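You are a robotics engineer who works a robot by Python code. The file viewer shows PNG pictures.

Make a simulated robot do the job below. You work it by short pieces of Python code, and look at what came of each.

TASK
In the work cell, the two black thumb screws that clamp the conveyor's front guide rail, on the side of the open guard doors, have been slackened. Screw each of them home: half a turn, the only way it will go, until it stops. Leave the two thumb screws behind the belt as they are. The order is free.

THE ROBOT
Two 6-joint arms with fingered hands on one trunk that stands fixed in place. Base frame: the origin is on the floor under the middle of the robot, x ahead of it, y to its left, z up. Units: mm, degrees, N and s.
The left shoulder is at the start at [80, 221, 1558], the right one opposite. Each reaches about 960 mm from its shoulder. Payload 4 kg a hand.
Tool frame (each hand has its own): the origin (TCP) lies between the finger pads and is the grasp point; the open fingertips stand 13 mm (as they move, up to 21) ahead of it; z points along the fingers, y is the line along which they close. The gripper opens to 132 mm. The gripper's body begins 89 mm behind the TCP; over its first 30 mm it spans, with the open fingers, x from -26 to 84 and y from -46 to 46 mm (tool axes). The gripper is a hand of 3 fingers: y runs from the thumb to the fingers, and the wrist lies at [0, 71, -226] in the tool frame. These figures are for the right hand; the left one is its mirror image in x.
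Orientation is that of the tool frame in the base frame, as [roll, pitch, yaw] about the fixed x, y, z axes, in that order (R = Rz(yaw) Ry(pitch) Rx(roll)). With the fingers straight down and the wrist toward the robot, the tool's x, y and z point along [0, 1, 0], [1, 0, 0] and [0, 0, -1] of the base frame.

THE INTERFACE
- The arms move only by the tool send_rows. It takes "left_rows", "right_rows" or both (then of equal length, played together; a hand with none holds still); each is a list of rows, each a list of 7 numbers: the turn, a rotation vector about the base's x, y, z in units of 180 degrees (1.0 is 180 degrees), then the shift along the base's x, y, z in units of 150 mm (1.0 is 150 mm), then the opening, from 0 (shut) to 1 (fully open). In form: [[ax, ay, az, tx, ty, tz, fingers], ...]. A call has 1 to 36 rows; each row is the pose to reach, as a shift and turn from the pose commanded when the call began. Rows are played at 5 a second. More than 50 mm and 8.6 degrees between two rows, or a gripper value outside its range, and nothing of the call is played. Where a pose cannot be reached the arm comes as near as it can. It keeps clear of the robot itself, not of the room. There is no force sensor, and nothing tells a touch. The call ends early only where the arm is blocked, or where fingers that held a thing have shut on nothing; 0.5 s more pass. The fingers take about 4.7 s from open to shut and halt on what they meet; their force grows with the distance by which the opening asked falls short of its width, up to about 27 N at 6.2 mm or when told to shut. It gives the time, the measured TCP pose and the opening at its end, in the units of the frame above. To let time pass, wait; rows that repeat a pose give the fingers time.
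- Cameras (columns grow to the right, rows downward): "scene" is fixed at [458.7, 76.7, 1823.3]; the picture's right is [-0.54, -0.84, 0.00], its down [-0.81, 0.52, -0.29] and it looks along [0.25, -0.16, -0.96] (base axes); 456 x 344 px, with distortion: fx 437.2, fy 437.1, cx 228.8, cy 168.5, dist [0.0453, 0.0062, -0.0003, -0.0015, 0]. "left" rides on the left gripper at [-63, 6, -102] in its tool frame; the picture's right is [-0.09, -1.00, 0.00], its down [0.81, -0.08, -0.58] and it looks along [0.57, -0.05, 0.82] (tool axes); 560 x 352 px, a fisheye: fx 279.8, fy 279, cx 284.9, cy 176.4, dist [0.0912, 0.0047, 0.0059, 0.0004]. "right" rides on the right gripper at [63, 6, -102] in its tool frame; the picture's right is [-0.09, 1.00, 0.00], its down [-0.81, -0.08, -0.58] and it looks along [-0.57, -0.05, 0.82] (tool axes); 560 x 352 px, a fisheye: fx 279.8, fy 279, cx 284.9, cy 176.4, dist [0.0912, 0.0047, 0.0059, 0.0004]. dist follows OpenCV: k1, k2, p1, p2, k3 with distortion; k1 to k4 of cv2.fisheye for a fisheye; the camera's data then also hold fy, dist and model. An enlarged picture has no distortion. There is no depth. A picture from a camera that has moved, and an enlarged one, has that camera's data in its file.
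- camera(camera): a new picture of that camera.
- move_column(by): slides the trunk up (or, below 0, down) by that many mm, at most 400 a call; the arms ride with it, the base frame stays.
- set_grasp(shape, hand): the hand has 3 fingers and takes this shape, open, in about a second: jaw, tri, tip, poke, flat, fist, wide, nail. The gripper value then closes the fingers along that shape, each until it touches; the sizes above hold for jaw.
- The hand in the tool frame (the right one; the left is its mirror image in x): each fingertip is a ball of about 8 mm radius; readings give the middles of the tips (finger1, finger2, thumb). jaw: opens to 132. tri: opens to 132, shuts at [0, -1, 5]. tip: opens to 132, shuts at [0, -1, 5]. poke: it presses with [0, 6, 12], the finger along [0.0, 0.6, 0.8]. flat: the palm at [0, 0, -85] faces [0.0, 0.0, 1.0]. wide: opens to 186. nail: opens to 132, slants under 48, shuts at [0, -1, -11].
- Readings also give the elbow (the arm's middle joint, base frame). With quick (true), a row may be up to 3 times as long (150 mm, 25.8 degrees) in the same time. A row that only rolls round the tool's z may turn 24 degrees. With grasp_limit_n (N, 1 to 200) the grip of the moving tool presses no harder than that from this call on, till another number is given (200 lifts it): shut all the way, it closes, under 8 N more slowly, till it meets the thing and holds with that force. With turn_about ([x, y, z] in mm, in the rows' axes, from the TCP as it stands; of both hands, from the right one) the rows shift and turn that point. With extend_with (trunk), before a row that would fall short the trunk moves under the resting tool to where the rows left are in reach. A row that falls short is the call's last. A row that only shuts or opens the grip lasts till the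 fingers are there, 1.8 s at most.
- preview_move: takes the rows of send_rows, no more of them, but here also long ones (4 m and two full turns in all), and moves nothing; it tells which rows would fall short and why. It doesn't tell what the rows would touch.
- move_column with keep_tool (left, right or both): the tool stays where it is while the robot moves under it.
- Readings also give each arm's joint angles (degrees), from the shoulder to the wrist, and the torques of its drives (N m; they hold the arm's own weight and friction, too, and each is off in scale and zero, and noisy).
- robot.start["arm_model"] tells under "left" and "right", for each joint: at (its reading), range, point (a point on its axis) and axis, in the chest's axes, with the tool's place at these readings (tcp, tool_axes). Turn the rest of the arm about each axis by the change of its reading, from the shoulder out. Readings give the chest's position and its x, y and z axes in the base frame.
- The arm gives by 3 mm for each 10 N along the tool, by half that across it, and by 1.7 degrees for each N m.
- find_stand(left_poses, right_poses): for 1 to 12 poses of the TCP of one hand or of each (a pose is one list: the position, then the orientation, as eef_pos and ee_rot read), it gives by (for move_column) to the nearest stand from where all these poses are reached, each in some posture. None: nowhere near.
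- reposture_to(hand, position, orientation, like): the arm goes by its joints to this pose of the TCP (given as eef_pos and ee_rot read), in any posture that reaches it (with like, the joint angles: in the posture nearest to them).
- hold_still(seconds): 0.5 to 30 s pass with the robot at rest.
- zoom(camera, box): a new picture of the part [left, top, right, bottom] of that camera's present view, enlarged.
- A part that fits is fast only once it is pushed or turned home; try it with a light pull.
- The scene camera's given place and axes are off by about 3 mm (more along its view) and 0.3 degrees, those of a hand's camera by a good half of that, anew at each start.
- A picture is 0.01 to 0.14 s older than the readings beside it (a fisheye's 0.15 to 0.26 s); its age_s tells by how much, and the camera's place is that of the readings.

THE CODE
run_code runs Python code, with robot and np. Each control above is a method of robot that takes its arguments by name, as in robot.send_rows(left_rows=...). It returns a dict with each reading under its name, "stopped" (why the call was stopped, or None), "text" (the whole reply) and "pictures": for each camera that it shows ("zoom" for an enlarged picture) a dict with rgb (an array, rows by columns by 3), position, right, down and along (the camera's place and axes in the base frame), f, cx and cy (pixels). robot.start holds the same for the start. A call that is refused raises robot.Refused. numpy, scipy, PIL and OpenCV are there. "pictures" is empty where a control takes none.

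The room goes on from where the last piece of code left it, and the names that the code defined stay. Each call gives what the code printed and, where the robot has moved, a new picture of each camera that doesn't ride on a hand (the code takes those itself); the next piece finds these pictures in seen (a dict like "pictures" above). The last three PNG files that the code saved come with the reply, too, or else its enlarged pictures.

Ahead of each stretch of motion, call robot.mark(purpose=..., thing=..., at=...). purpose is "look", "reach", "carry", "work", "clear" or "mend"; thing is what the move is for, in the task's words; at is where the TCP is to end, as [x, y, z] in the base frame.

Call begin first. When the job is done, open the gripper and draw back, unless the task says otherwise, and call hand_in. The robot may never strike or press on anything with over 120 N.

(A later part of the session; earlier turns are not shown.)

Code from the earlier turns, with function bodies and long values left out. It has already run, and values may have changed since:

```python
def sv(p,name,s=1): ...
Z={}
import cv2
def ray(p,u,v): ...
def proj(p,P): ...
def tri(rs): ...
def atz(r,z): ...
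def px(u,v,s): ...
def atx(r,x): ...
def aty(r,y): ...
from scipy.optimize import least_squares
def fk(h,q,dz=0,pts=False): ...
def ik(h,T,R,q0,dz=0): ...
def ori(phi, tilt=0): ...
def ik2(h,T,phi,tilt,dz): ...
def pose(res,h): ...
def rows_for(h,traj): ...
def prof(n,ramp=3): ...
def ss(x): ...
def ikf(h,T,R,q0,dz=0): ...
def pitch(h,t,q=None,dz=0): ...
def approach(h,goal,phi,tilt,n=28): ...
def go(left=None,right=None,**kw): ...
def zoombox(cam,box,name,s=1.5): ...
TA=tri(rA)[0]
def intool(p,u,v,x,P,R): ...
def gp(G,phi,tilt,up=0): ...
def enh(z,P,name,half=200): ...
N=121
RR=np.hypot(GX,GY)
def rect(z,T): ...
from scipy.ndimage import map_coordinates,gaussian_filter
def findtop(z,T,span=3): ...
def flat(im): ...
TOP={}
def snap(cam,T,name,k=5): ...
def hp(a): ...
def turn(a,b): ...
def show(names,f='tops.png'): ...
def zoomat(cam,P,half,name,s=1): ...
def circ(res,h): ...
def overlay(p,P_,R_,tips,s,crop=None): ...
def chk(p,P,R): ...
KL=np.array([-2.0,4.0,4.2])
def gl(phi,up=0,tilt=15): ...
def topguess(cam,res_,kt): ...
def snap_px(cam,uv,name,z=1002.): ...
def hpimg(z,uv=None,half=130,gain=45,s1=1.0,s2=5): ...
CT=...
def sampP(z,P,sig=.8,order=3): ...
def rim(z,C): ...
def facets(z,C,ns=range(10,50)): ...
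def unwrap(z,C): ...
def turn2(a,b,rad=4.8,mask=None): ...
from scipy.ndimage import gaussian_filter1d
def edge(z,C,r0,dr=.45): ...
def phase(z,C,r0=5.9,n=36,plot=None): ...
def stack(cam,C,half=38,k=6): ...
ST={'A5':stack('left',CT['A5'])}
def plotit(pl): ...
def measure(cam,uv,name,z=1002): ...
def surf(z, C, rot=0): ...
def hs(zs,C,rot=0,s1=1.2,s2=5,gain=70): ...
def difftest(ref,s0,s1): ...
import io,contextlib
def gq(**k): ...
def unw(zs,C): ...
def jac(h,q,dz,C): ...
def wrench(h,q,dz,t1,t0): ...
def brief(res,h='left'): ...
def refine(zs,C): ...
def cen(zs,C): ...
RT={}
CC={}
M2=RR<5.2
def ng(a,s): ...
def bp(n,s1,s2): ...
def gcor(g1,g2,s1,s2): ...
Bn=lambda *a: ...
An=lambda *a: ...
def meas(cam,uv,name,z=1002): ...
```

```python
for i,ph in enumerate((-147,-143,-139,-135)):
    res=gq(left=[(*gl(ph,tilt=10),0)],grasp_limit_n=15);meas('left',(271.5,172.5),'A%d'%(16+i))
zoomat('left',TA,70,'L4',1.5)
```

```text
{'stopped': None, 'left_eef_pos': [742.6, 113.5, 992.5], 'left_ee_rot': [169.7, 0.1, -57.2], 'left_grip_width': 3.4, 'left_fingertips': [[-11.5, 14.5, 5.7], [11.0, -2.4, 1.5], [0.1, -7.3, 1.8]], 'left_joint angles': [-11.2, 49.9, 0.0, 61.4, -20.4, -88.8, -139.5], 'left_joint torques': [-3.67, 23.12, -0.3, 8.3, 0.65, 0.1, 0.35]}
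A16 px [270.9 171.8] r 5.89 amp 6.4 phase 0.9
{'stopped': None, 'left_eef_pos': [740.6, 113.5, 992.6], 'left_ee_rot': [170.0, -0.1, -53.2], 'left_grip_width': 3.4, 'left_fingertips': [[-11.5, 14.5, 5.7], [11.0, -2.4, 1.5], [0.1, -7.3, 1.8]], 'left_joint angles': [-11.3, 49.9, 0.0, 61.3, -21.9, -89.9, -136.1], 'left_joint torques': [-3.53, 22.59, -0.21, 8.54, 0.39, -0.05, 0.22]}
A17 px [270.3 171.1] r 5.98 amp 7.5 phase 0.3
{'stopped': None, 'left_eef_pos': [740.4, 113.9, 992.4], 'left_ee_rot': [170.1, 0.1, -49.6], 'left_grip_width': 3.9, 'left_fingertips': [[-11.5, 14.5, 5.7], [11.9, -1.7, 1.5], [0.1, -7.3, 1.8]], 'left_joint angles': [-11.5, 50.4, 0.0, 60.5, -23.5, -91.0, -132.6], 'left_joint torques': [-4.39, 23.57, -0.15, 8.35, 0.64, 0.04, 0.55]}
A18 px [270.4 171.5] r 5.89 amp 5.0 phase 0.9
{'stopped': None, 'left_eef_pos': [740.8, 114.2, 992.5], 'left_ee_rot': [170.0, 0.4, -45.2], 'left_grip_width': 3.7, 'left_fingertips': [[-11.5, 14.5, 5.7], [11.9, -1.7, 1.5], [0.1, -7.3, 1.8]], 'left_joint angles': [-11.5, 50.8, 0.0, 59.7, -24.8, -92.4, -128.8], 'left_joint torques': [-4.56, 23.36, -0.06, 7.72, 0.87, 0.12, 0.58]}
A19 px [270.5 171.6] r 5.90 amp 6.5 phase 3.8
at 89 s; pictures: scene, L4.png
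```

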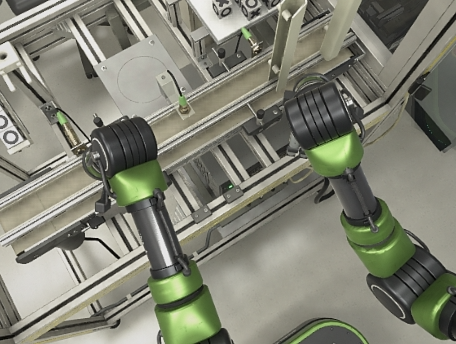

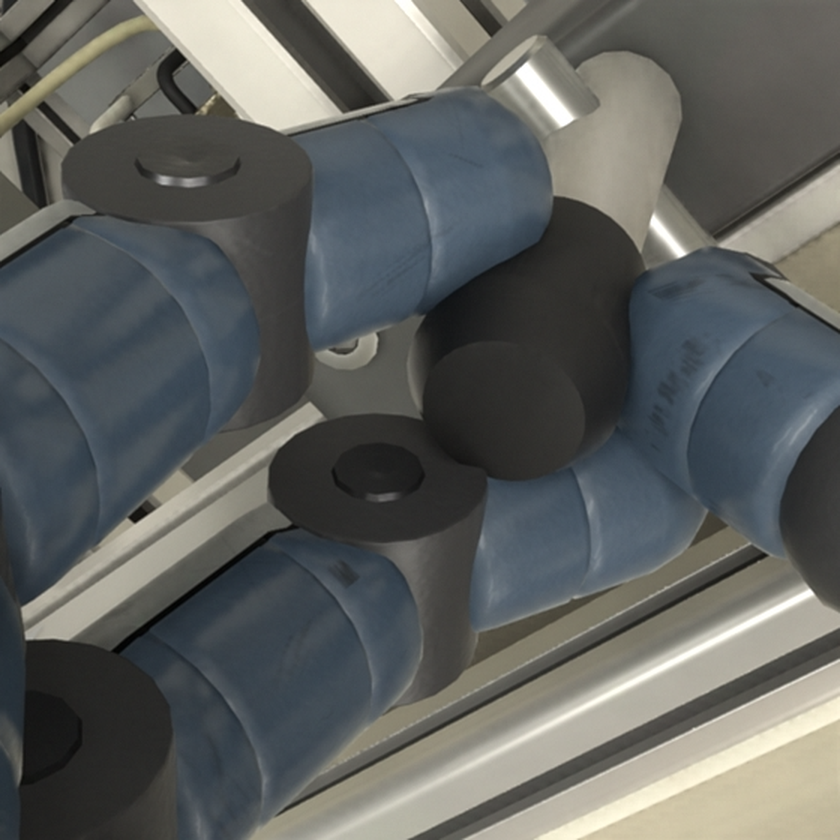

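```python
res=gq(left=[(*gl(-135,tilt=10),.23)]);meas('left',(276,171),'A20')
AX=np.array([736.4,113.,990.]);KP=np.array([4.5,1.,4.2])
def gl2(phi,k=KP,tilt=10):
    R=ori(phi,tilt);return AX-R@k,R
res=gq(left=[(*gl2(-135+45*s,KL+(KP-KL)*s),.23) for s in prof(7,1)]);meas('left',(280,182),'A21')
res=gq(left=[(*gl2(-90),0)],grasp_limit_n=27);meas('left',(279,182),'A22')
for i,ph in enumerate((-95,-99,-103,-107)):
    res=gq(left=[(*gl2(ph),0)],grasp_limit_n=27);meas('left',(278,182),'A%d'%(23+i))
zoomat('left',TA,70,'L4',1.5)
```

```text
{'stopped': None, 'left_eef_pos': [741.0, 111.2, 992.5], 'left_ee_rot': [169.8, 0.1, -44.8], 'left_grip_width': 30.3, 'left_fingertips': [[-12.0, 23.3, 5.4], [11.4, 22.9, 4.7], [0.5, -23.9, 4.3]], 'left_joint angles': [-11.6, 50.8, 0.0, 59.6, -24.6, -92.6, -128.2], 'left_joint torques': [-1.25, 22.68, 0.19, 7.89, -0.44, 0.36, 0.05]}
A20 px [276.9 169. ] r 5.87 amp 6.9 phase 3.8
{'stopped': None, 'left_eef_pos': [731.5, 112.9, 993.6], 'left_ee_rot': [170.0, -0.2, 0.3], 'left_grip_width': 30.3, 'left_fingertips': [[-12.0, 23.3, 5.4], [11.4, 22.9, 4.7], [0.5, -23.9, 4.3]], 'left_joint angles': [-12.0, 53.5, 0.0, 54.5, -31.5, -111.3, -88.6], 'left_joint torques': [-0.81, 22.92, 0.22, 7.86, -0.36, 0.09, 0.04]}
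A21 px [280.6 180.7] r 5.92 amp 5.3 phase 4.1
{'stopped': None, 'left_eef_pos': [732.1, 113.5, 993.5], 'left_ee_rot': [169.8, -0.2, 0.1], 'left_grip_width': 5.0, 'left_fingertips': [[-11.9, -2.7, 0.7], [12.1, 12.0, 5.9], [0.0, -11.2, 2.8]], 'left_joint angles': [-11.9, 53.4, 0.0, 54.6, -31.5, -111.2, -88.7], 'left_joint torques': [-2.61, 24.68, -0.47, 8.07, -0.11, 0.33, 0.1]}
A22 px [278.2 181.7] r 5.89 amp 7.1 phase 3.4
{'stopped': None, 'left_eef_pos': [732.5, 114.0, 993.4], 'left_ee_rot': [169.7, -0.1, -4.9], 'left_grip_width': 5.0, 'left_fingertips': [[-11.7, -4.1, 0.4], [12.1, 12.0, 5.9], [0.0, -11.2, 2.8]], 'left_joint angles': [-11.9, 52.9, 0.0, 55.7, -31.4, -109.2, -93.3], 'left_joint torques': [-2.66, 24.01, -0.24, 8.15, 0.03, 0.21, -0.1]}
A23 px [276.9 181.8] r 6.11 amp 5.9 phase 3.1
{'stopped': None, 'left_eef_pos': [733.5, 115.6, 993.2], 'left_ee_rot': [169.6, -0.1, -8.6], 'left_grip_width': 5.1, 'left_fingertips': [[-11.7, -4.1, 0.4], [12.1, 12.0, 5.9], [0.0, -11.2, 2.8]], 'left_joint angles': [-11.8, 52.5, 0.0, 56.4, -31.3, -107.7, -96.7], 'left_joint torques': [-2.92, 24.18, 0.0, 8.98, 0.03, 0.25, -0.08]}
A24 px [276.9 181.7] r 6.07 amp 6.6 phase 3.1
{'stopped': None, 'left_eef_pos': [733.9, 114.9, 994.1], 'left_ee_rot': [169.9, -0.3, -12.7], 'left_grip_width': 5.2, 'left_fingertips': [[-11.7, -4.1, 0.4], [12.1, 12.0, 5.9], [-0.4, -9.8, 3.0]], 'left_joint angles': [-11.9, 52.1, 0.0, 57.3, -31.2, -105.8, -100.4], 'left_joint torques': [-2.42, 24.15, -0.04, 8.36, -0.05, 0.13, -0.18]}
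A25 px [276.5 180.5] r 5.96 amp 4.3 phase 2.9
{'stopped': None, 'left_eef_pos': [734.4, 114.9, 994.2], 'left_ee_rot': [170.0, 0.0, -16.6], 'left_grip_width': 5.2, 'left_fingertips': [[-11.7, -4.1, 0.4], [11.9, 11.1, 4.7], [-0.4, -9.8, 3.0]], 'left_joint angles': [-11.9, 51.7, 0.0, 57.9, -31.0, -104.3, -103.9], 'left_joint torques': [-2.48, 21.84, -0.11, 7.97, -0.17, -0.42, -0.3]}
A26 px [276.4 179.9] r 6.05 amp 3.9 phase 2.4
at 98 s; pictures: scene, L4.png
```

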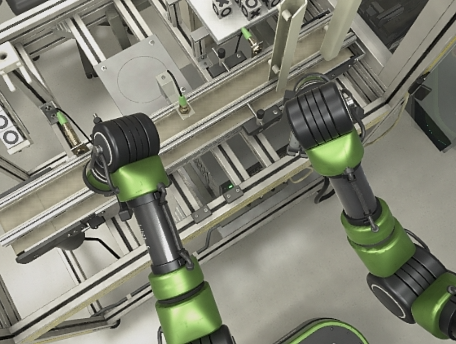

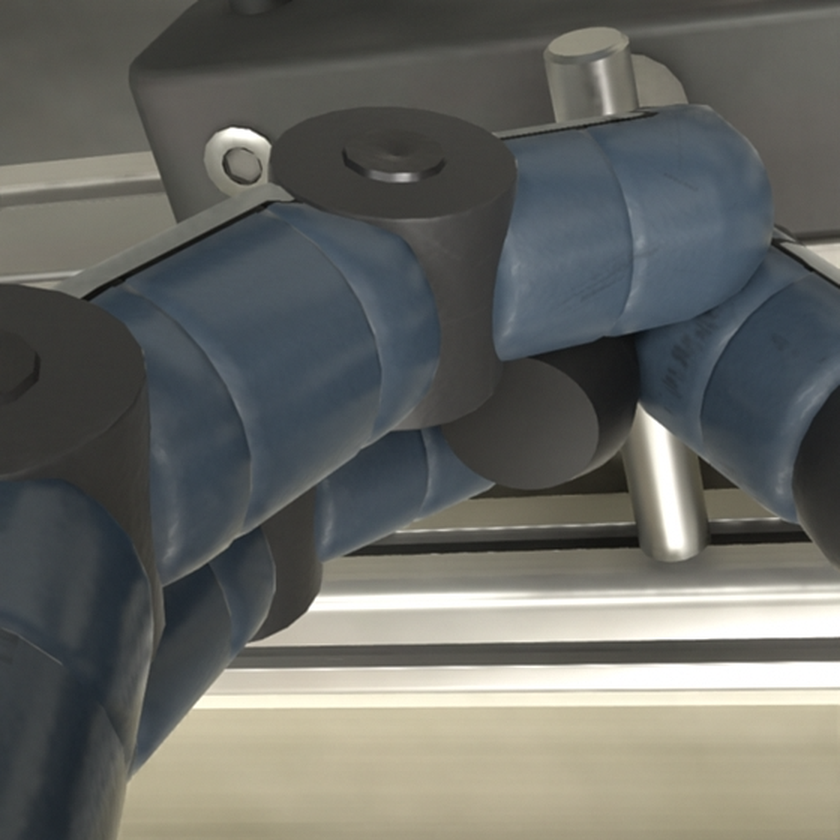

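```python
DL={'A1 free':([-9.4,45.8,0,61.3,6.5,-77.7,167.5],[-1.43,22,0,8.09,-.05,.32,.1]),'A2 free':([-9.9,49.7,0,43.8,5.3,-69.1,166.8],[-.33,21.56,0,8.23,-.11,.35,-.03]),
'A3 grip':([-9.8,49.5,0,44,5.4,-69,166.8],[-1.51,22.33,0,8.6,-.31,-.05,.02]),'A4 cw':([-9.4,50.3,0,42.5,22.2,-81.3,116.3],[-3.14,23.88,0,8.16,.42,.53,-.03]),
'A5 cw':([-9.5,53,0,37.4,-11.2,-112.9,-27.6],[-3.54,22.12,0,7.46,.39,.02,-.36]),'A6 cw':([-9.6,53.1,0,37.1,-17.2,-108.7,-45.3],[-5.17,24.52,0,8.15,.69,.32,-.31]),
'A7 free':([-9.8,52.5,0,38.4,-17.4,-108.8,-45.2],[-.68,21.5,0,7.73,-.38,.03,.01]),'A8 free':([-11.8,54.6,0,52.5,-31.4,-109.6,-90],[-.7,23,0,7.78,-.54,.08,.01]),
'A9 grip':([-11.8,54.6,0,52.4,-31.4,-109.5,-89.9],[-1.41,23.32,0,7.53,-.36,.08,-.07]),'A10 cw':([-11.8,54,0,53.5,-31.3,-107.3,-94.8],[-2.16,24.28,0,8.55,-.34,.09,-.03]),
'A11 cw':([-11.8,53.7,0,53.8,-31.2,-105.8,-98],[-2.91,24.82,0,8.99,.01,.25,-.05]),'A12 cw':([-11.8,52.1,0,57,-29.6,-99.8,-111.2],[-3.46,24.47,0,9.56,.45,.42,0]),
'A13 cw':([-11.8,51.9,0,57.4,-28.9,-98.4,-114.6],[-4.08,25.85,0,9.37,.45,.61,-.03]),'A14 cw':([-11.6,50.7,0,59.7,-25.5,-93.4,-126.4],[-4.25,24,0,8.91,.14,.25,.1]),
'A15 cw':([-11.2,49.5,0,62.2,-19.3,-87.9,-142.9],[-4.08,24.09,0,8.42,.83,.09,.15]),'A16 ccw':([-11.2,49.9,0,61.4,-20.4,-88.8,-139.5],[-3.67,23.12,0,8.3,.65,.1,.35]),
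'A17 ccw':([-11.3,49.9,0,61.3,-21.9,-89.9,-136.1],[-3.53,22.59,0,8.54,.39,-.05,.22]),'A18 ccw':([-11.5,50.4,0,60.5,-23.5,-91,-132.6],[-4.39,23.57,0,8.35,.64,.04,.55]),
'A19 ccw':([-11.5,50.8,0,59.7,-24.8,-92.4,-128.8],[-4.56,23.36,0,7.72,.87,.12,.58]),'A20 free':([-11.6,50.8,0,59.6,-24.6,-92.6,-128.2],[-1.25,22.68,0,7.89,-.44,.36,.05]),
'A21 free':([-12,53.5,0,54.5,-31.5,-111.3,-88.6],[-.81,22.92,0,7.86,-.36,.09,.04]),'A22 grip':([-11.9,53.4,0,54.6,-31.5,-111.2,-88.7],[-2.61,24.68,0,8.07,-.11,.33,.1]),
'A23 cw':([-11.9,52.9,0,55.7,-31.4,-109.2,-93.3],[-2.66,24.01,0,8.15,.03,.21,-.1]),'A24 cw':([-11.8,52.5,0,56.4,-31.3,-107.7,-96.7],[-2.92,24.18,0,8.98,.03,.25,-.08]),
'A25 cw':([-11.9,52.1,0,57.3,-31.2,-105.8,-100.4],[-2.42,24.15,0,8.36,-.05,.13,-.18]),'A26 cw':([-11.9,51.7,0,57.9,-31,-104.3,-103.9],[-2.48,21.84,0,7.97,-.17,-.42,-.3])}
DR={'B3 free':([-6.4,33.2,0,88.4,-11.1,-72.5,-167.8],[-.16,0,0,0,-.18,.6,-.06]),'B4 grip':([-6.3,33.2,0,88.3,-11.1,-72.5,-167.8],[-.88,0,0,0,-.09,.47,-.06]),
'B5 cw':([-10.1,35.8,0,83.8,-30.1,-78.5,-145.2],[-.78,0,0,0,-.85,.29,-.09]),'B6 cw':([-12.7,41.1,0,74.1,-44.7,-89.6,-123.5],[-.43,0,0,0,-1.2,.22,-.04]),
'B7 cw':([-12.5,62.4,0,32.9,-48.2,-114.5,-75.6],[-.3,0,0,0,-.93,.51,.24]),'B8 free':([-12.6,61.9,0,34.1,-48.4,-114.8,-76.1],[-.33,0,0,0,-.94,-.38,-.14]),
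'B9 free':([-6.2,33,0,88.4,-10.9,-72.4,-167.9],[-.91,0,0,0,-.36,.51,-.01]),'B11 cw':([-13.2,55.3,0,46.9,-51.9,-110.6,-88.5],[-2.36,0,0,0,-.2,-.93,-.24]),
'B12 cw':([-12.7,60.3,0,36.8,-49.6,-113.9,-78.7],[-1.23,0,0,0,-.41,-.14,.04]),'B13 free':([-12.8,60.3,0,37.2,-49.7,-114.3,-78.8],[-.57,0,0,0,-.99,-.33,-.14]),
'B15 cw':([-13.5,50.5,0,56.5,-52.2,-105.4,-99.1],[-1.87,0,0,0,-.25,-.43,-.06]),'B16 cw':([-13,57.7,0,42.4,-51.1,-112.4,-84.4],[-3.27,0,0,0,.32,-.75,-.18]),
'B17 cw':([-12.7,61.6,0,34.4,-49,-114.4,-76.6],[-3.48,0,0,0,.67,-.05,.09]),'B18 free':([-12.7,61.4,0,35,-48.7,-114.7,-76.6],[-.48,0,0,0,-.75,-.2,-.02]),
'B19 free':([-10.3,36,0,83.3,-30.6,-78.5,-144.7],[-.76,0,0,0,-.61,.5,-.05]),'B21 cw':([-10.7,36.7,0,82,-33.6,-80.4,-140.3],[-3.37,0,0,0,.27,-.2,.05]),
'B22 cw':([-11.3,37.5,0,80.5,-36.6,-81.9,-136.6],[-2.76,0,0,0,.05,.05,.06]),'B23 cw':([-11.7,38.3,0,79.1,-38.8,-83.9,-133.1],[-3.5,0,0,0,.2,-.36,0]),'B24 free':([-11.8,38.5,0,78.6,-39.1,-83.8,-132.8],[-.09,0,0,0,-.59,.42,0])}
def mom(h,q,tq):
    T,R,F=fk(h,q,0,True);W=F[5];J=jac(h,q,0,W);M=np.linalg.solve(J[3:,3:],np.array(tq)[4:])
    x=R[:,0];y=np.cross([0,0,-1.],x);d=(T+R@KL-W)/1000
    return np.array([M@x,M@y,M[2]]),d,x,y
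def report(h,D):
    for n,(q,tq) in D.items():
        m,d,x,y=mom(h,q,tq);m0=np.mean([mom(h,*v)[0] for k,v in D.items() if 'free' in k and abs(mom(h,*v)[1]@mom(h,*v)[3]-d@y)<.012],0)
        dm=m-m0;M=dm[0]*x+dm[1]*y+[0,0,dm[2]];s=np.linalg.solve(np.c_[np.cross(d,x),np.cross(d,y),[0,0,1]],M)
        print('%-9s Fx %5.1f Fy %5.1f Mz %5.2f'%(n,*s))
report('left',DL);report('right',DR)
```

```text
A1 free   Fx  -0.5 Fy   0.6 Mz  0.11
A2 free   Fx  -1.0 Fy  -0.1 Mz  0.08
A3 grip   Fx  -1.4 Fy   1.7 Mz  0.18
A4 cw     Fx  -1.3 Fy  -1.4 Mz  0.12
A5 cw     Fx  -1.7 Fy   1.8 Mz -0.21
A6 cw     Fx  -1.6 Fy   4.0 Mz -0.17
A7 free   Fx   1.0 Fy   0.1 Mz -0.08
A8 free   Fx   0.2 Fy  -0.5 Mz -0.06
A9 grip   Fx  -0.0 Fy   0.2 Mz -0.14
A10 cw    Fx   0.0 Fy   0.3 Mz -0.09
A11 cw    Fx   0.6 Fy   1.7 Mz -0.19
A12 cw    Fx   1.9 Fy   3.0 Mz -0.28
A13 cw    Fx   2.5 Fy   2.5 Mz -0.38
A14 cw    Fx   1.1 Fy   1.8 Mz -0.07
A15 cw    Fx   2.8 Fy   3.7 Mz -0.20
A16 ccw   Fx   2.6 Fy   3.3 Mz  0.05
A17 ccw   Fx   1.2 Fy   3.2 Mz  0.05
A18 ccw   Fx   2.7 Fy   3.8 Mz  0.27
A19 ccw   Fx   3.5 Fy   4.5 Mz  0.22
A20 free  Fx  -0.0 Fy  -0.5 Mz  0.00
A21 free  Fx   0.3 Fy   0.3 Mz -0.04
A22 grip  Fx   1.3 Fy   1.6 Mz -0.09
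A23 cw    Fx   0.4 Fy   1.8 Mz -0.22
A24 cw    Fx   0.6 Fy   1.8 Mz -0.22
A25 cw    Fx  -0.1 Fy   1.4 Mz -0.25
A26 cw    Fx  -2.5 Fy   1.3 Mz -0.13
B3 free   Fx  -0.2 Fy   1.0 Mz  0.04
B4 grip   Fx  -0.4 Fy   1.7 Mz  0.06
B5 cw     Fx   1.3 Fy   0.6 Mz -0.16
B6 cw     Fx   1.0 Fy  -1.3 Mz -0.19
B7 cw     Fx  -3.6 Fy   0.4 Mz  0.07
B8 free   Fx   0.3 Fy  -1.5 Mz  0.09
B9 free   Fx   0.3 Fy   1.2 Mz -0.12
B11 cw    Fx   3.0 Fy   2.4 Mz -0.18
B12 cw    Fx  -0.5 Fy   1.8 Mz -0.08
B13 free  Fx   0.2 Fy  -1.6 Mz  0.09
B15 cw    Fx   1.1 Fy   3.0 Mz -0.16
B16 cw    Fx   2.4 Fy   4.9 Mz -0.18
B17 cw    Fx  -0.2 Fy   7.4 Mz -0.21
B18 free  Fx  -0.5 Fy  -0.1 Mz  0.01
B19 free  Fx   0.2 Fy   0.4 Mz -0.05
B21 cw    Fx  -1.0 Fy   5.4 Mz -0.03
B22 cw    Fx  -1.0 Fy   3.9 Mz -0.05
B23 cw    Fx  -0.2 Fy   5.8 Mz -0.07
B24 free  Fx  -0.3 Fy   0.6 Mz -0.06
at 98 s; pictures: none, as the robot has not moved
```

```python
def refine2(zs,C,lo,hi,ret=False):
    C=np.array(C,float);r0=5.93;az=np.arctan2(*(zs[0]['position']-C)[[1,0]]);th=np.radians(np.arange(0,360,.5));rel=(np.degrees(th-az)+180)%360-180;sec=(rel>lo)&(rel<hi)
    g=gaussian_filter(zs[2]['rgb'].astype(float).mean(2),1);z=zs[2];M=np.array([z['right'],z['down'],z['along']]).T
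    s2=(rel>lo-(60 if lo<-100 else 0))&(rel<hi+(60 if hi>100 else 0));U=np.c_[np.cos(th),np.sin(th),0*th][s2][::6]
    def samp(C,r):
        c=(C+r*U-z['position'])@M;return map_coordinates(g,[z['cy']+z['f']*c[:,1]/c[:,2],z['cx']+z['f']*c[:,0]/c[:,2]],order=1)
    b=max((np.minimum(abs(samp(C+[a,b_,0],5.8)-samp(C+[a,b_,0],6.06)),8).mean(),a,b_) for a in np.arange(-2.5,2.5,.1) for b_ in np.arange(-2.5,2.5,.1));C[:2]+=b[1:]
    for it in range(3):
        r_=np.median([edge(z,C,r0)[1] for z in zs[:3]],0)
        s=least_squares(lambda x:(r0+x[0]*np.cos(th)+x[1]*np.sin(th)-r_)[sec],[0,0],loss='soft_l1',f_scale=.02).x;C[:2]+=s
    E=[edge(z,C,r0) for z in zs];r_=np.mean([e[1] for e in E],0);w=np.mean([e[2] for e in E],0)
    e=np.clip(r_-gaussian_filter1d(r_,10,mode='wrap'),-.03,.03);w=np.minimum(w,1.)*sec
    F=(e*w*np.exp(36j*th)).sum()/w.sum()*2;out='amp %.1f phase %.1f'%(abs(F)*1e3,np.degrees(np.angle(F))/36)
    return (out,C) if ret else out
for i in range(19,27): print(i,refine2(ST['A%d'%i],CT['A%d'%i],-115,-15))
def meas2(cam,uv,name,sec):
    p=robot.camera(camera=cam)['pictures'][cam];T=atz(ray(p,*uv),1002);ST[name]=stack(cam,T);Z[name]=ST[name][2]
    o,CT[name]=refine2(ST[name],T,*sec,ret=True);print(name,'px',proj(p,CT[name]),o)
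    D=DL if cam=='left' else DR;D[name]=(res[cam+'_joint angles'],res[cam+'_joint torques'])
    f=io.StringIO()
    with contextlib.redirect_stdout(f): report(cam,{k:v for k,v in D.items() if 'free' in k or k==name})
    print('     ',f.getvalue().splitlines()[-1])
for i,ph in enumerate((-112,-117,-122)):
    res=gq(left=[(*gl2(ph),0)],grasp_limit_n=200);meas2('left',(276.5,179.5),'A%d'%(27+i),(-115,-15))
zoomat('left',TA,70,'L4',1.5)
```

```text
19 amp 3.5 phase 3.8
20 amp 7.6 phase 4.4
21 amp 5.4 phase 4.7
22 amp 5.3 phase 3.5
23 amp 5.8 phase 3.4
24 amp 6.8 phase 2.8
25 amp 4.5 phase 3.8
26 amp 6.2 phase 3.7
{'stopped': None, 'left_eef_pos': [735.3, 115.2, 992.0], 'left_ee_rot': [170.1, -0.2, -21.5], 'left_grip_width': 5.2, 'left_fingertips': [[-11.7, -4.1, 0.4], [11.9, 11.1, 4.7], [-0.2, -9.9, 2.3]], 'left_joint angles': [-11.8, 51.2, 0.0, 59.0, -30.4, -102.3, -108.2], 'left_joint torques': [-1.69, 22.2, 0.02, 8.38, -0.25, -0.33, -0.48]}
A27 px [276.9 179.4] amp 3.3 phase 2.7
      A27       Fx  -2.7 Fy   0.9 Mz -0.31
{'stopped': None, 'left_eef_pos': [735.6, 115.1, 992.0], 'left_ee_rot': [170.1, -0.4, -26.2], 'left_grip_width': 5.2, 'left_fingertips': [[-11.7, -4.1, 0.4], [11.4, 9.2, 5.7], [-0.2, -9.9, 2.3]], 'left_joint angles': [-11.8, 50.6, 0.0, 60.2, -29.6, -100.4, -112.4], 'left_joint torques': [-1.28, 21.95, -0.3, 8.47, -0.36, -0.46, -0.64]}
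A28 px [277.5 179.3] amp 4.0 phase 2.6
      A28       Fx  -3.7 Fy   0.7 Mz -0.38
{'stopped': None, 'left_eef_pos': [734.3, 114.4, 993.7], 'left_ee_rot': [170.1, 0.0, -31.6], 'left_grip_width': 5.2, 'left_fingertips': [[-11.7, -4.1, 0.4], [11.4, 9.2, 5.7], [-0.2, -9.9, 2.3]], 'left_joint angles': [-11.8, 50.4, 0.0, 60.6, -28.6, -98.4, -117.1], 'left_joint torques': [-0.88, 21.66, -0.35, 8.23, -0.53, -0.65, -0.72]}
A29 px [277.7 178.9] amp 5.4 phase 1.3
      A29       Fx  -4.8 Fy   0.7 Mz -0.35
at 100 s; pictures: scene, L4.png
```

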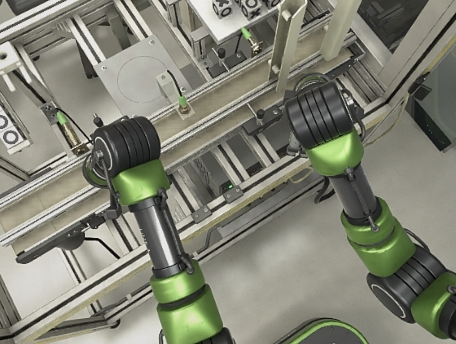

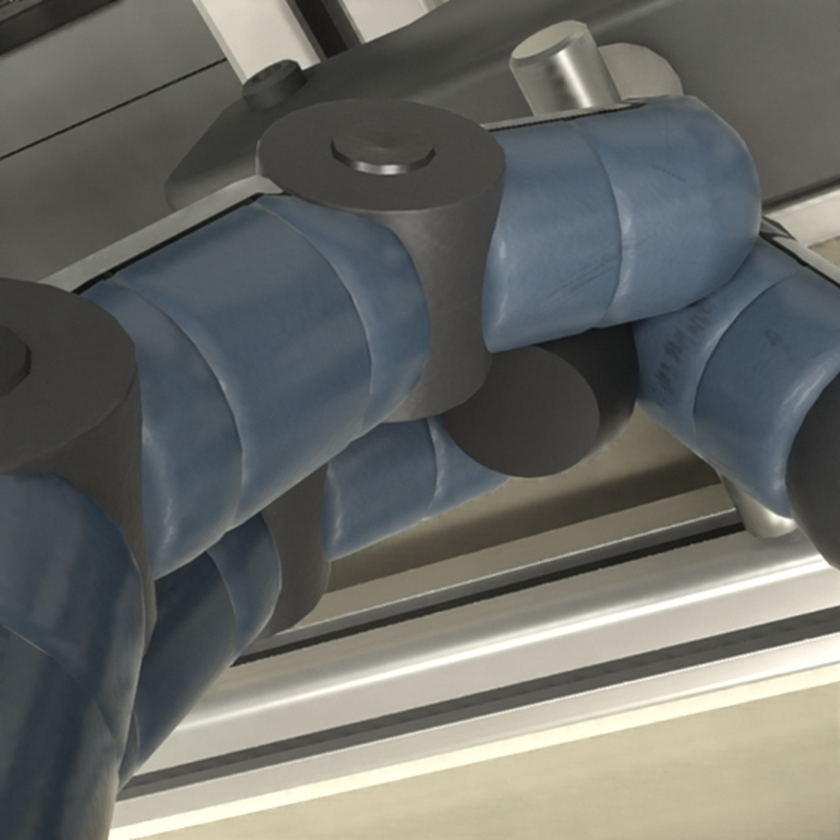

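```python
for i,ph in enumerate((-127,-132,-137,-142)):
    res=gq(left=[(*gl2(ph),0)]);meas2('left',(277.5,179),'A%d'%(30+i),(-115,-15));print('     ',refine(ST['A%d'%(30+i)],CT['A%d'%(30+i)]))
zoomat('left',TA,70,'L4',1.5)
```

```text
{'stopped': None, 'left_eef_pos': [734.7, 114.3, 993.6], 'left_ee_rot': [170.3, -0.3, -36.2], 'left_grip_width': 5.2, 'left_fingertips': [[-11.3, -2.7, 0.6], [11.4, 9.2, 5.7], [-0.2, -9.9, 2.3]], 'left_joint angles': [-11.6, 49.9, 0.0, 61.6, -27.3, -96.5, -121.2], 'left_joint torques': [-0.02, 21.71, 0.12, 7.69, -0.69, -0.54, -0.9]}
A30 px [277.6 178.8] amp 8.3 phase 0.5
      A30       Fx  -5.2 Fy   0.2 Mz -0.51
      r 5.22 amp 3.3 phase -4.5
{'stopped': None, 'left_eef_pos': [736.1, 115.4, 993.7], 'left_ee_rot': [170.1, -0.4, -41.1], 'left_grip_width': 5.7, 'left_fingertips': [[-11.8, -2.6, 0.1], [11.4, 9.2, 5.7], [-0.2, -9.9, 2.3]], 'left_joint angles': [-11.5, 49.5, 0.0, 62.4, -25.9, -94.8, -125.5], 'left_joint torques': [-0.96, 21.46, -0.22, 7.7, -0.57, -0.73, -1.03]}
A31 px [277.6 178.6] amp 5.2 phase -0.1
      A31       Fx  -5.9 Fy   1.4 Mz -0.60
      r 5.24 amp 2.9 phase -4.5
{'stopped': None, 'left_eef_pos': [737.2, 115.3, 992.2], 'left_ee_rot': [170.3, -0.3, -45.8], 'left_grip_width': 5.7, 'left_fingertips': [[-11.8, -2.6, 0.1], [11.4, 9.2, 5.7], [-0.2, -9.9, 2.3]], 'left_joint angles': [-11.4, 49.2, 0.0, 63.0, -24.5, -93.1, -129.7], 'left_joint torques': [-0.03, 21.24, 0.33, 7.97, -0.64, -0.81, -1.14]}
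A32 px [276.1 177.6] amp 8.0 phase -0.2
      A32       Fx  -6.5 Fy   1.8 Mz -0.66
      r 5.32 amp 1.9 phase -2.9
{'stopped': None, 'left_eef_pos': [738.8, 115.4, 995.2], 'left_ee_rot': [170.3, -0.2, -51.2], 'left_grip_width': 5.8, 'left_fingertips': [[-12.9, -0.9, 1.1], [11.4, 8.7, 5.8], [-0.2, -9.9, 2.3]], 'left_joint angles': [-11.2, 48.9, 0.0, 63.5, -22.6, -91.3, -134.6], 'left_joint torques': [-0.46, 21.79, -0.52, 8.35, -0.73, -0.95, -1.11]}
A33 px [275.1 176.9] amp 8.2 phase 0.2
      A33       Fx  -6.9 Fy   2.4 Mz -0.58
      r 5.13 amp 0.8 phase 0.5
at 103 s; pictures: scene, L4.png
```

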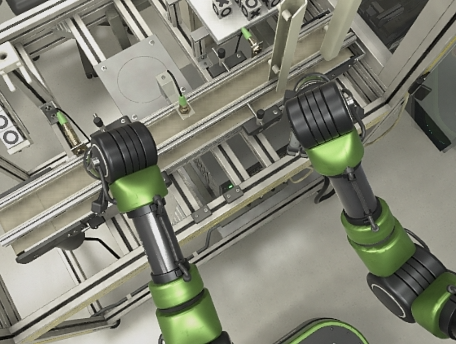

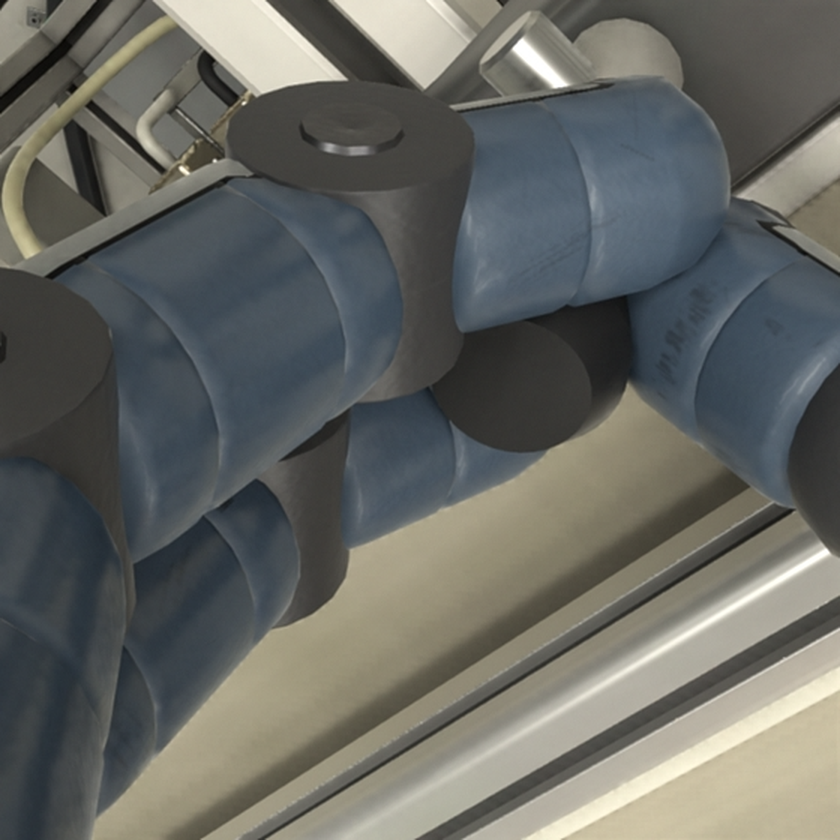

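```python
zoomat('right',[735.6,111,985],30,'R4',1.5)
res=gq(left=[(*gl2(-142),.23)]);meas('left',(280,180),'A34')
zoomat('left',TA,70,'L4',1.5);zoomat('right',[735.6,-172,985],40,'R5',1.5)
```

```text
{'stopped': None, 'left_eef_pos': [736.4, 117.1, 993.9], 'left_ee_rot': [170.1, 0.3, -52.0], 'left_grip_width': 29.7, 'left_fingertips': [[-12.3, 24.0, 4.6], [12.2, 23.8, 4.3], [0.4, -23.3, 3.8]], 'left_joint angles': [-11.1, 49.1, 0.0, 63.0, -22.4, -91.3, -135.5], 'left_joint torques': [-1.19, 21.82, -0.22, 7.4, -0.46, 0.38, 0.02]}
A34 px [276.5 183.3] r 5.88 amp 6.9 phase 0.3
at 105 s; pictures: scene, R4.png, L4.png, R5.png
```

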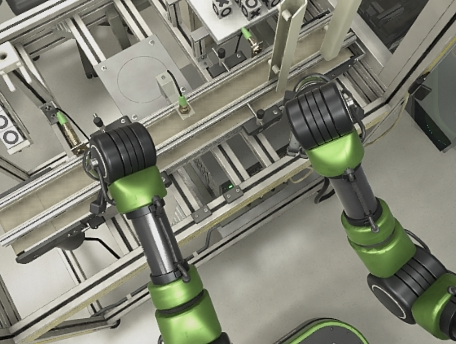

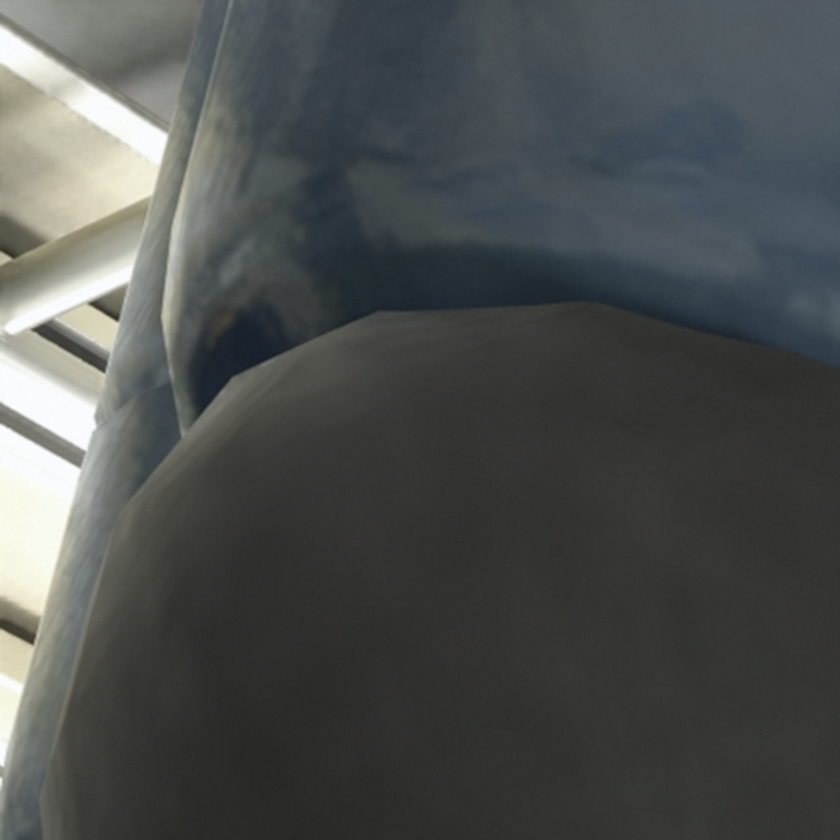

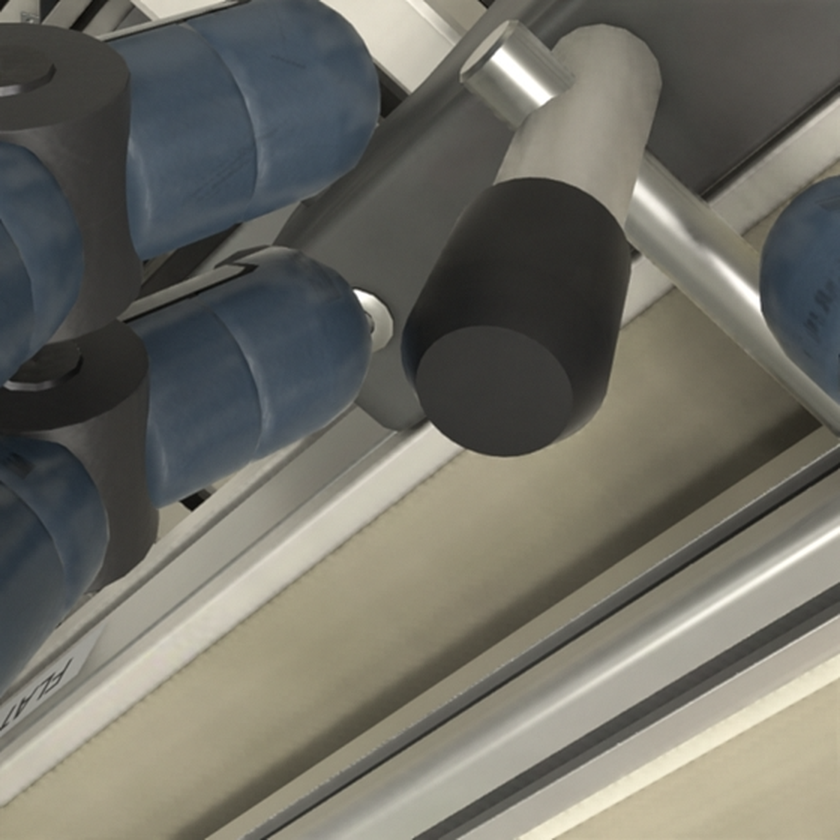

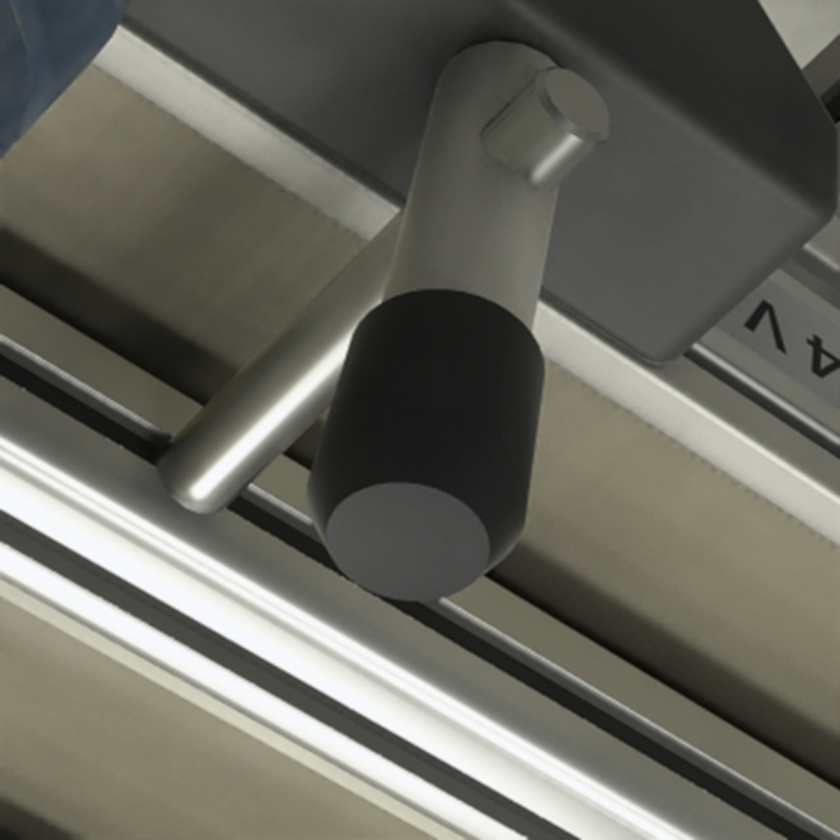

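```python
KM=np.array([-3.,1.5,4.2])
res=gq(left=[(*gl2(-146,KM),.2),(*gl2(-146,KM),0)]);meas('left',(276,170),'A35')
def mz(name,cam):
    D=DL if cam=='left' else DR;D[name]=(res[cam+'_joint angles'],res[cam+'_joint torques']);f=io.StringIO()
    with contextlib.redirect_stdout(f): report(cam,{k:v for k,v in D.items() if 'free' in k or k==name})
    print('     ',f.getvalue().splitlines()[-1])
def brief(res,h=None):
    h=h or HAND;print('  ',res['stopped'],res[h+'_eef_pos'],res[h+'_ee_rot'],res[h+'_grip_width'],res[h+'_fingertips'],res[h+'_joint torques'])
HAND='left';mz('A35','left')
for i,ph in enumerate(np.arange(-141.5,-109,4.5)):
    res=gq(left=[(*gl2(ph,KM),0)]);meas('left',(274.5,171),'A%d'%(36+i));mz('A%d'%(36+i),'left')
zoomat('left',TA,70,'L4',1.5)
```

```text
{'stopped': None, 'left_eef_pos': [741.2, 112.1, 992.7], 'left_ee_rot': [170.0, 0.3, -55.8], 'left_grip_width': 6.1, 'left_fingertips': [[-12.1, 15.3, 4.7], [11.8, -0.5, 1.8], [0.3, -8.4, 1.9]], 'left_joint angles': [-11.4, 49.9, 0.0, 61.3, -21.2, -89.2, -138.3], 'left_joint torques': [-2.76, 22.42, -0.46, 8.51, 0.06, -0.14, -0.01]}
A35 px [272.9 169.3] r 5.87 amp 6.6 phase -0.4
      A35       Fx  -0.3 Fy   2.5 Mz -0.04
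   None [741.1, 112.5, 992.7] [170.0, 0.2, -51.5] 6.1 [[-12.1, 15.3, 4.7], [11.9, -2.2, 0.7], [0.3, -8.4, 1.9]] [-3.14, 24.79, 0.06, 8.22, -0.08, -0.11, 0.07]
A36 px [272.7 169.4] r 5.96 amp 7.2 phase 0.7
      A36       Fx  -0.5 Fy   2.0 Mz  0.07
   None [741.5, 112.1, 992.0] [169.9, 0.2, -47.1] 6.2 [[-12.1, 15.3, 4.7], [11.9, -2.2, 0.7], [0.3, -8.4, 1.9]] [-2.72, 24.18, 0.1, 8.44, 0.09, -0.19, 0.26]
A37 px [272.8 168.8] r 5.90 amp 4.0 phase 0.3
      A37       Fx   0.1 Fy   2.7 Mz  0.22
   None [741.6, 112.3, 992.0] [169.9, 0.1, -43.0] 6.1 [[-12.1, 15.3, 4.7], [11.2, -2.2, -0.1], [0.3, -8.4, 1.9]] [-3.34, 24.84, 0.28, 7.78, 0.03, -0.08, 0.25]
A38 px [272.9 168.3] r 5.97 amp 7.2 phase 0.4
      A38       Fx   0.2 Fy   2.2 Mz  0.20
   None [741.3, 113.3, 993.7] [169.8, 0.1, -38.4] 5.8 [[-12.1, 15.3, 4.7], [12.3, -1.1, 1.4], [0.3, -8.4, 1.9]] [-2.41, 23.01, -0.2, 8.19, 0.14, 0.07, 0.31]
A39 px [273.  168.1] r 5.98 amp 7.0 phase 4.3
      A39       Fx   1.0 Fy   2.3 Mz  0.18
   None [741.1, 113.7, 993.7] [169.9, 0.1, -33.7] 5.7 [[-12.1, 15.3, 4.7], [12.3, -1.1, 1.4], [0.3, -8.4, 1.9]] [-3.29, 23.97, -0.62, 7.72, 0.01, 0.07, 0.28]
A40 px [272.7 168.7] r 5.94 amp 6.9 phase -1.1
      A40       Fx   0.7 Fy   1.9 Mz  0.18
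   None [742.3, 113.3, 993.2] [170.0, 0.2, -29.5] 5.9 [[-12.1, 15.3, 4.7], [12.3, -1.1, 1.4], [0.3, -8.4, 1.9]] [-3.24, 24.41, -0.3, 7.59, 0.0, 0.02, 0.26]
A41 px [272.8 168. ] r 5.90 amp 6.7 phase 3.5
      A41       Fx   0.5 Fy   2.0 Mz  0.18
   None [742.0, 113.8, 993.2] [169.8, 0.3, -24.8] 5.9 [[-12.1, 15.3, 4.7], [12.1, -3.0, 0.9], [0.3, -8.4, 1.9]] [-3.5, 24.6, -0.03, 8.16, 0.12, 0.01, 0.29]
A42 px [273.2 168. ] r 5.98 amp 7.8 phase -2.2
      A42       Fx   0.7 Fy   2.6 Mz  0.19
   None [740.6, 114.2, 992.4] [169.8, 0.0, -20.0] 5.9 [[-12.1, 15.3, 4.7], [12.1, -3.0, 0.9], [0.3, -8.4, 1.9]] [-3.2, 23.75, -0.34, 7.85, 0.1, 0.04, 0.2]
A43 px [272.9 168.3] r 5.92 amp 7.3 phase 2.7
      A43       Fx   0.6 Fy   2.4 Mz  0.10
at 113 s; pictures: scene, L4.png
```

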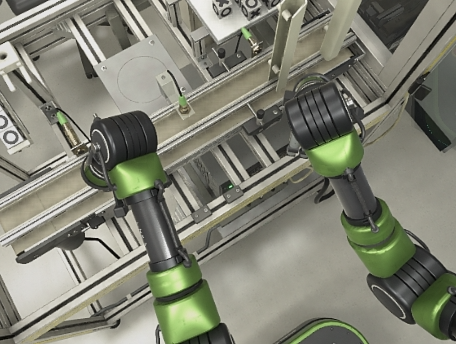

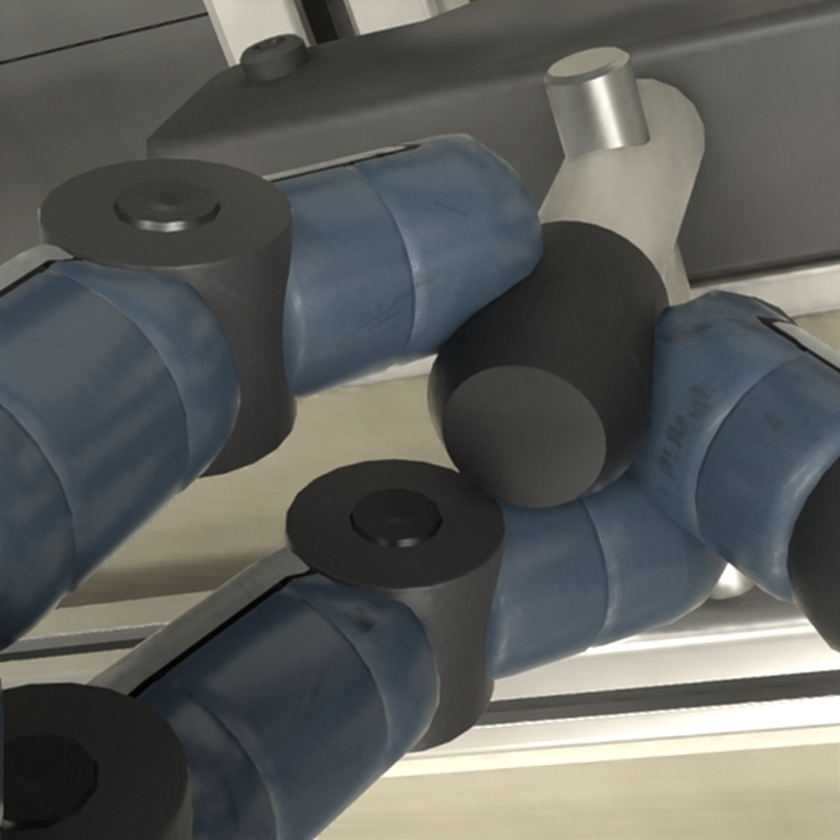

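```python
KN=np.array([-2.3,3.,4.2])
res=gq(left=[(*gl2(-110,KM),.16)]);meas('left',(276,170),'A44')
res=gq(left=[(*gl2(-110,KN),.16),(*gl2(-110,KN),0)],grasp_limit_n=15);meas('left',(275,170),'A45');mz('A45','left')
for i,ph in enumerate((-118,-123,-127.5,-132,-136.5,-141,-145.5,-150)):
    res=gq(left=[(*gl2(ph,KN),0)]);meas('left',(274.5,171),'A%d'%(46+i));mz('A%d'%(46+i),'left')
zoomat('left',TA,70,'L4',1.5)
```

```text
None [740.3, 113.0, 993.2] [169.8, 0.1, -19.8] 22.4 [[-11.5, 19.0, 5.1], [11.7, 17.9, 4.8], [-0.5, -19.6, 3.7]] [-0.64, 22.97, 0.15, 8.16, -0.46, 0.22, -0.04]
A44 px [278.8 165.5] r 5.93 amp 7.4 phase 3.1
   None [741.0, 115.3, 994.0] [169.8, 0.1, -19.7] 6.5 [[-11.5, 15.9, 4.8], [11.9, 2.9, 3.5], [-0.3, -8.2, 3.0]] [-2.75, 23.43, 0.09, 8.32, -0.05, 0.05, -0.07]
A45 px [272.8 167.5] r 5.83 amp 7.1 phase 3.2
      A45       Fx  -0.2 Fy   1.6 Mz -0.12
   None [741.0, 114.9, 993.8] [169.7, 0.3, -27.7] 6.2 [[-11.5, 15.9, 4.8], [12.5, 0.4, 2.7], [-0.3, -8.2, 3.0]] [-2.2, 24.29, -0.27, 7.88, 0.04, 0.17, -0.06]
A46 px [272.  168.9] r 5.91 amp 7.0 phase 2.4
      A46       Fx   0.3 Fy   1.7 Mz -0.17
   None [741.2, 115.4, 992.2] [169.8, -0.1, -32.7] 6.1 [[-11.5, 15.9, 4.8], [12.8, -0.1, 2.6], [-0.3, -8.2, 3.0]] [-3.63, 23.96, -0.66, 8.55, 0.4, 0.4, 0.11]
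A47 px [271.7 170.1] r 5.94 amp 6.1 phase 1.9
      A47       Fx   2.1 Fy   2.7 Mz -0.17
   None [741.2, 115.5, 992.2] [169.7, 0.1, -37.0] 6.1 [[-11.5, 15.9, 4.8], [12.8, -0.1, 2.6], [-0.3, -8.2, 3.0]] [-3.91, 22.89, -0.36, 8.58, 0.35, 0.11, 0.08]
A48 px [270.4 171. ] r 5.90 amp 5.9 phase 2.5
      A48       Fx   1.0 Fy   2.9 Mz -0.09
   None [741.5, 115.1, 992.4] [169.7, 0.2, -41.4] 5.7 [[-11.5, 15.9, 4.8], [12.8, -0.1, 2.6], [-0.3, -8.2, 3.0]] [-3.66, 23.72, -0.75, 8.75, 0.38, 0.25, 0.03]
A49 px [270.5 170.6] r 5.93 amp 3.1 phase 2.0
      A49       Fx   1.5 Fy   2.6 Mz -0.19
   None [742.5, 114.5, 992.3] [169.8, 0.2, -46.4] 5.5 [[-11.5, 15.9, 4.8], [11.5, -1.7, 1.9], [-0.3, -8.2, 3.0]] [-4.34, 23.41, -0.19, 8.45, 0.49, 0.09, 0.02]
A50 px [270.  170.8] r 5.93 amp 6.0 phase 3.1
      A50       Fx   1.3 Fy   3.2 Mz -0.19
   None [742.8, 114.2, 992.5] [169.9, 0.2, -50.7] 4.8 [[-11.5, 15.9, 4.8], [12.7, -1.9, 1.6], [-0.3, -8.2, 3.0]] [-3.33, 23.72, -0.14, 8.34, 0.34, 0.26, 0.02]
A51 px [270.2 170.7] r 6.00 amp 9.7 phase 1.0
      A51       Fx   1.4 Fy   2.2 Mz -0.20
   None [741.9, 112.9, 993.5] [170.0, 0.4, -55.0] 4.7 [[-11.5, 15.9, 4.8], [12.7, -1.9, 1.6], [-0.3, -8.2, 3.0]] [-3.66, 23.48, -0.17, 8.27, 0.46, 0.49, 0.14]
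A52 px [270.1 170.8] r 5.87 amp 7.9 phase -2.2
      A52       Fx   2.6 Fy   1.7 Mz -0.19
   None [742.0, 112.4, 993.5] [169.8, 0.2, -59.7] 4.7 [[-11.5, 15.9, 4.8], [12.7, -1.9, 1.6], [-0.3, -8.2, 3.0]] [-3.49, 22.59, 0.3, 7.56, 0.32, 0.06, -0.04]
A53 px [269.9 171. ] r 5.92 amp 6.1 phase 3.6
      A53       Fx   0.8 Fy   2.5 Mz -0.20
at 123 s; pictures: scene, L4.png
```

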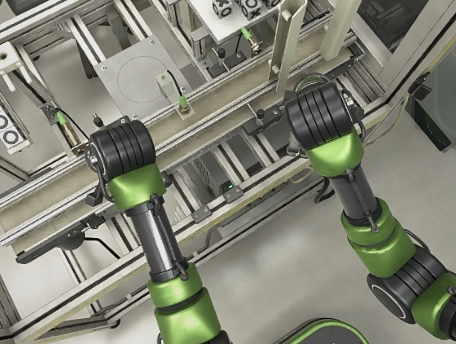

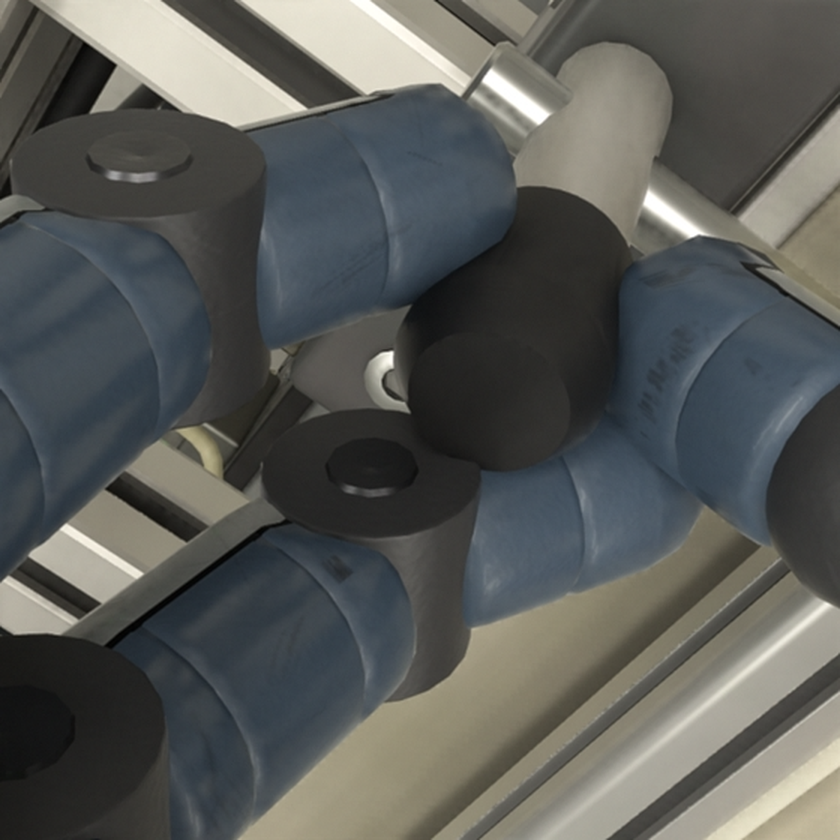

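```python
t=[(*gl2(ph,KN),0) for ph in(-157,-164,-171,-174)]
pv=robot.preview_move(left_rows=rows_for('left',t+[(*gl2(-178.5,KN),0)]))['text'];print(pv);assert 'every row' in pv
res=gq(left=t,grasp_limit_n=27);meas('left',(270,171),'A54');mz('A54','left');print(refine2(ST['A54'],CT['A54'],-115,-15))
zoomat('left',TA,70,'L4',1.5)
```

```text
every row is in reach
left fingertips at the last pose, as now bent (base frame): [[723.0, 121.0, 992.0], [742.0, 98.0, 993.0], [748.0, 110.0, 990.0]]
   None [741.2, 110.2, 993.5] [170.2, 0.4, -83.4] 3.7 [[-12.3, 15.3, 5.2], [12.3, -4.2, -0.1], [-0.3, -8.2, 3.0]] [-1.71, 22.04, -0.15, 8.57, 0.15, -0.11, -0.09]
A54 px [269.5 171.2] r 5.93 amp 6.2 phase -0.2
      A54       Fx   0.1 Fy   2.5 Mz -0.18
amp 7.2 phase -0.1
at 124 s; pictures: scene, L4.png
```

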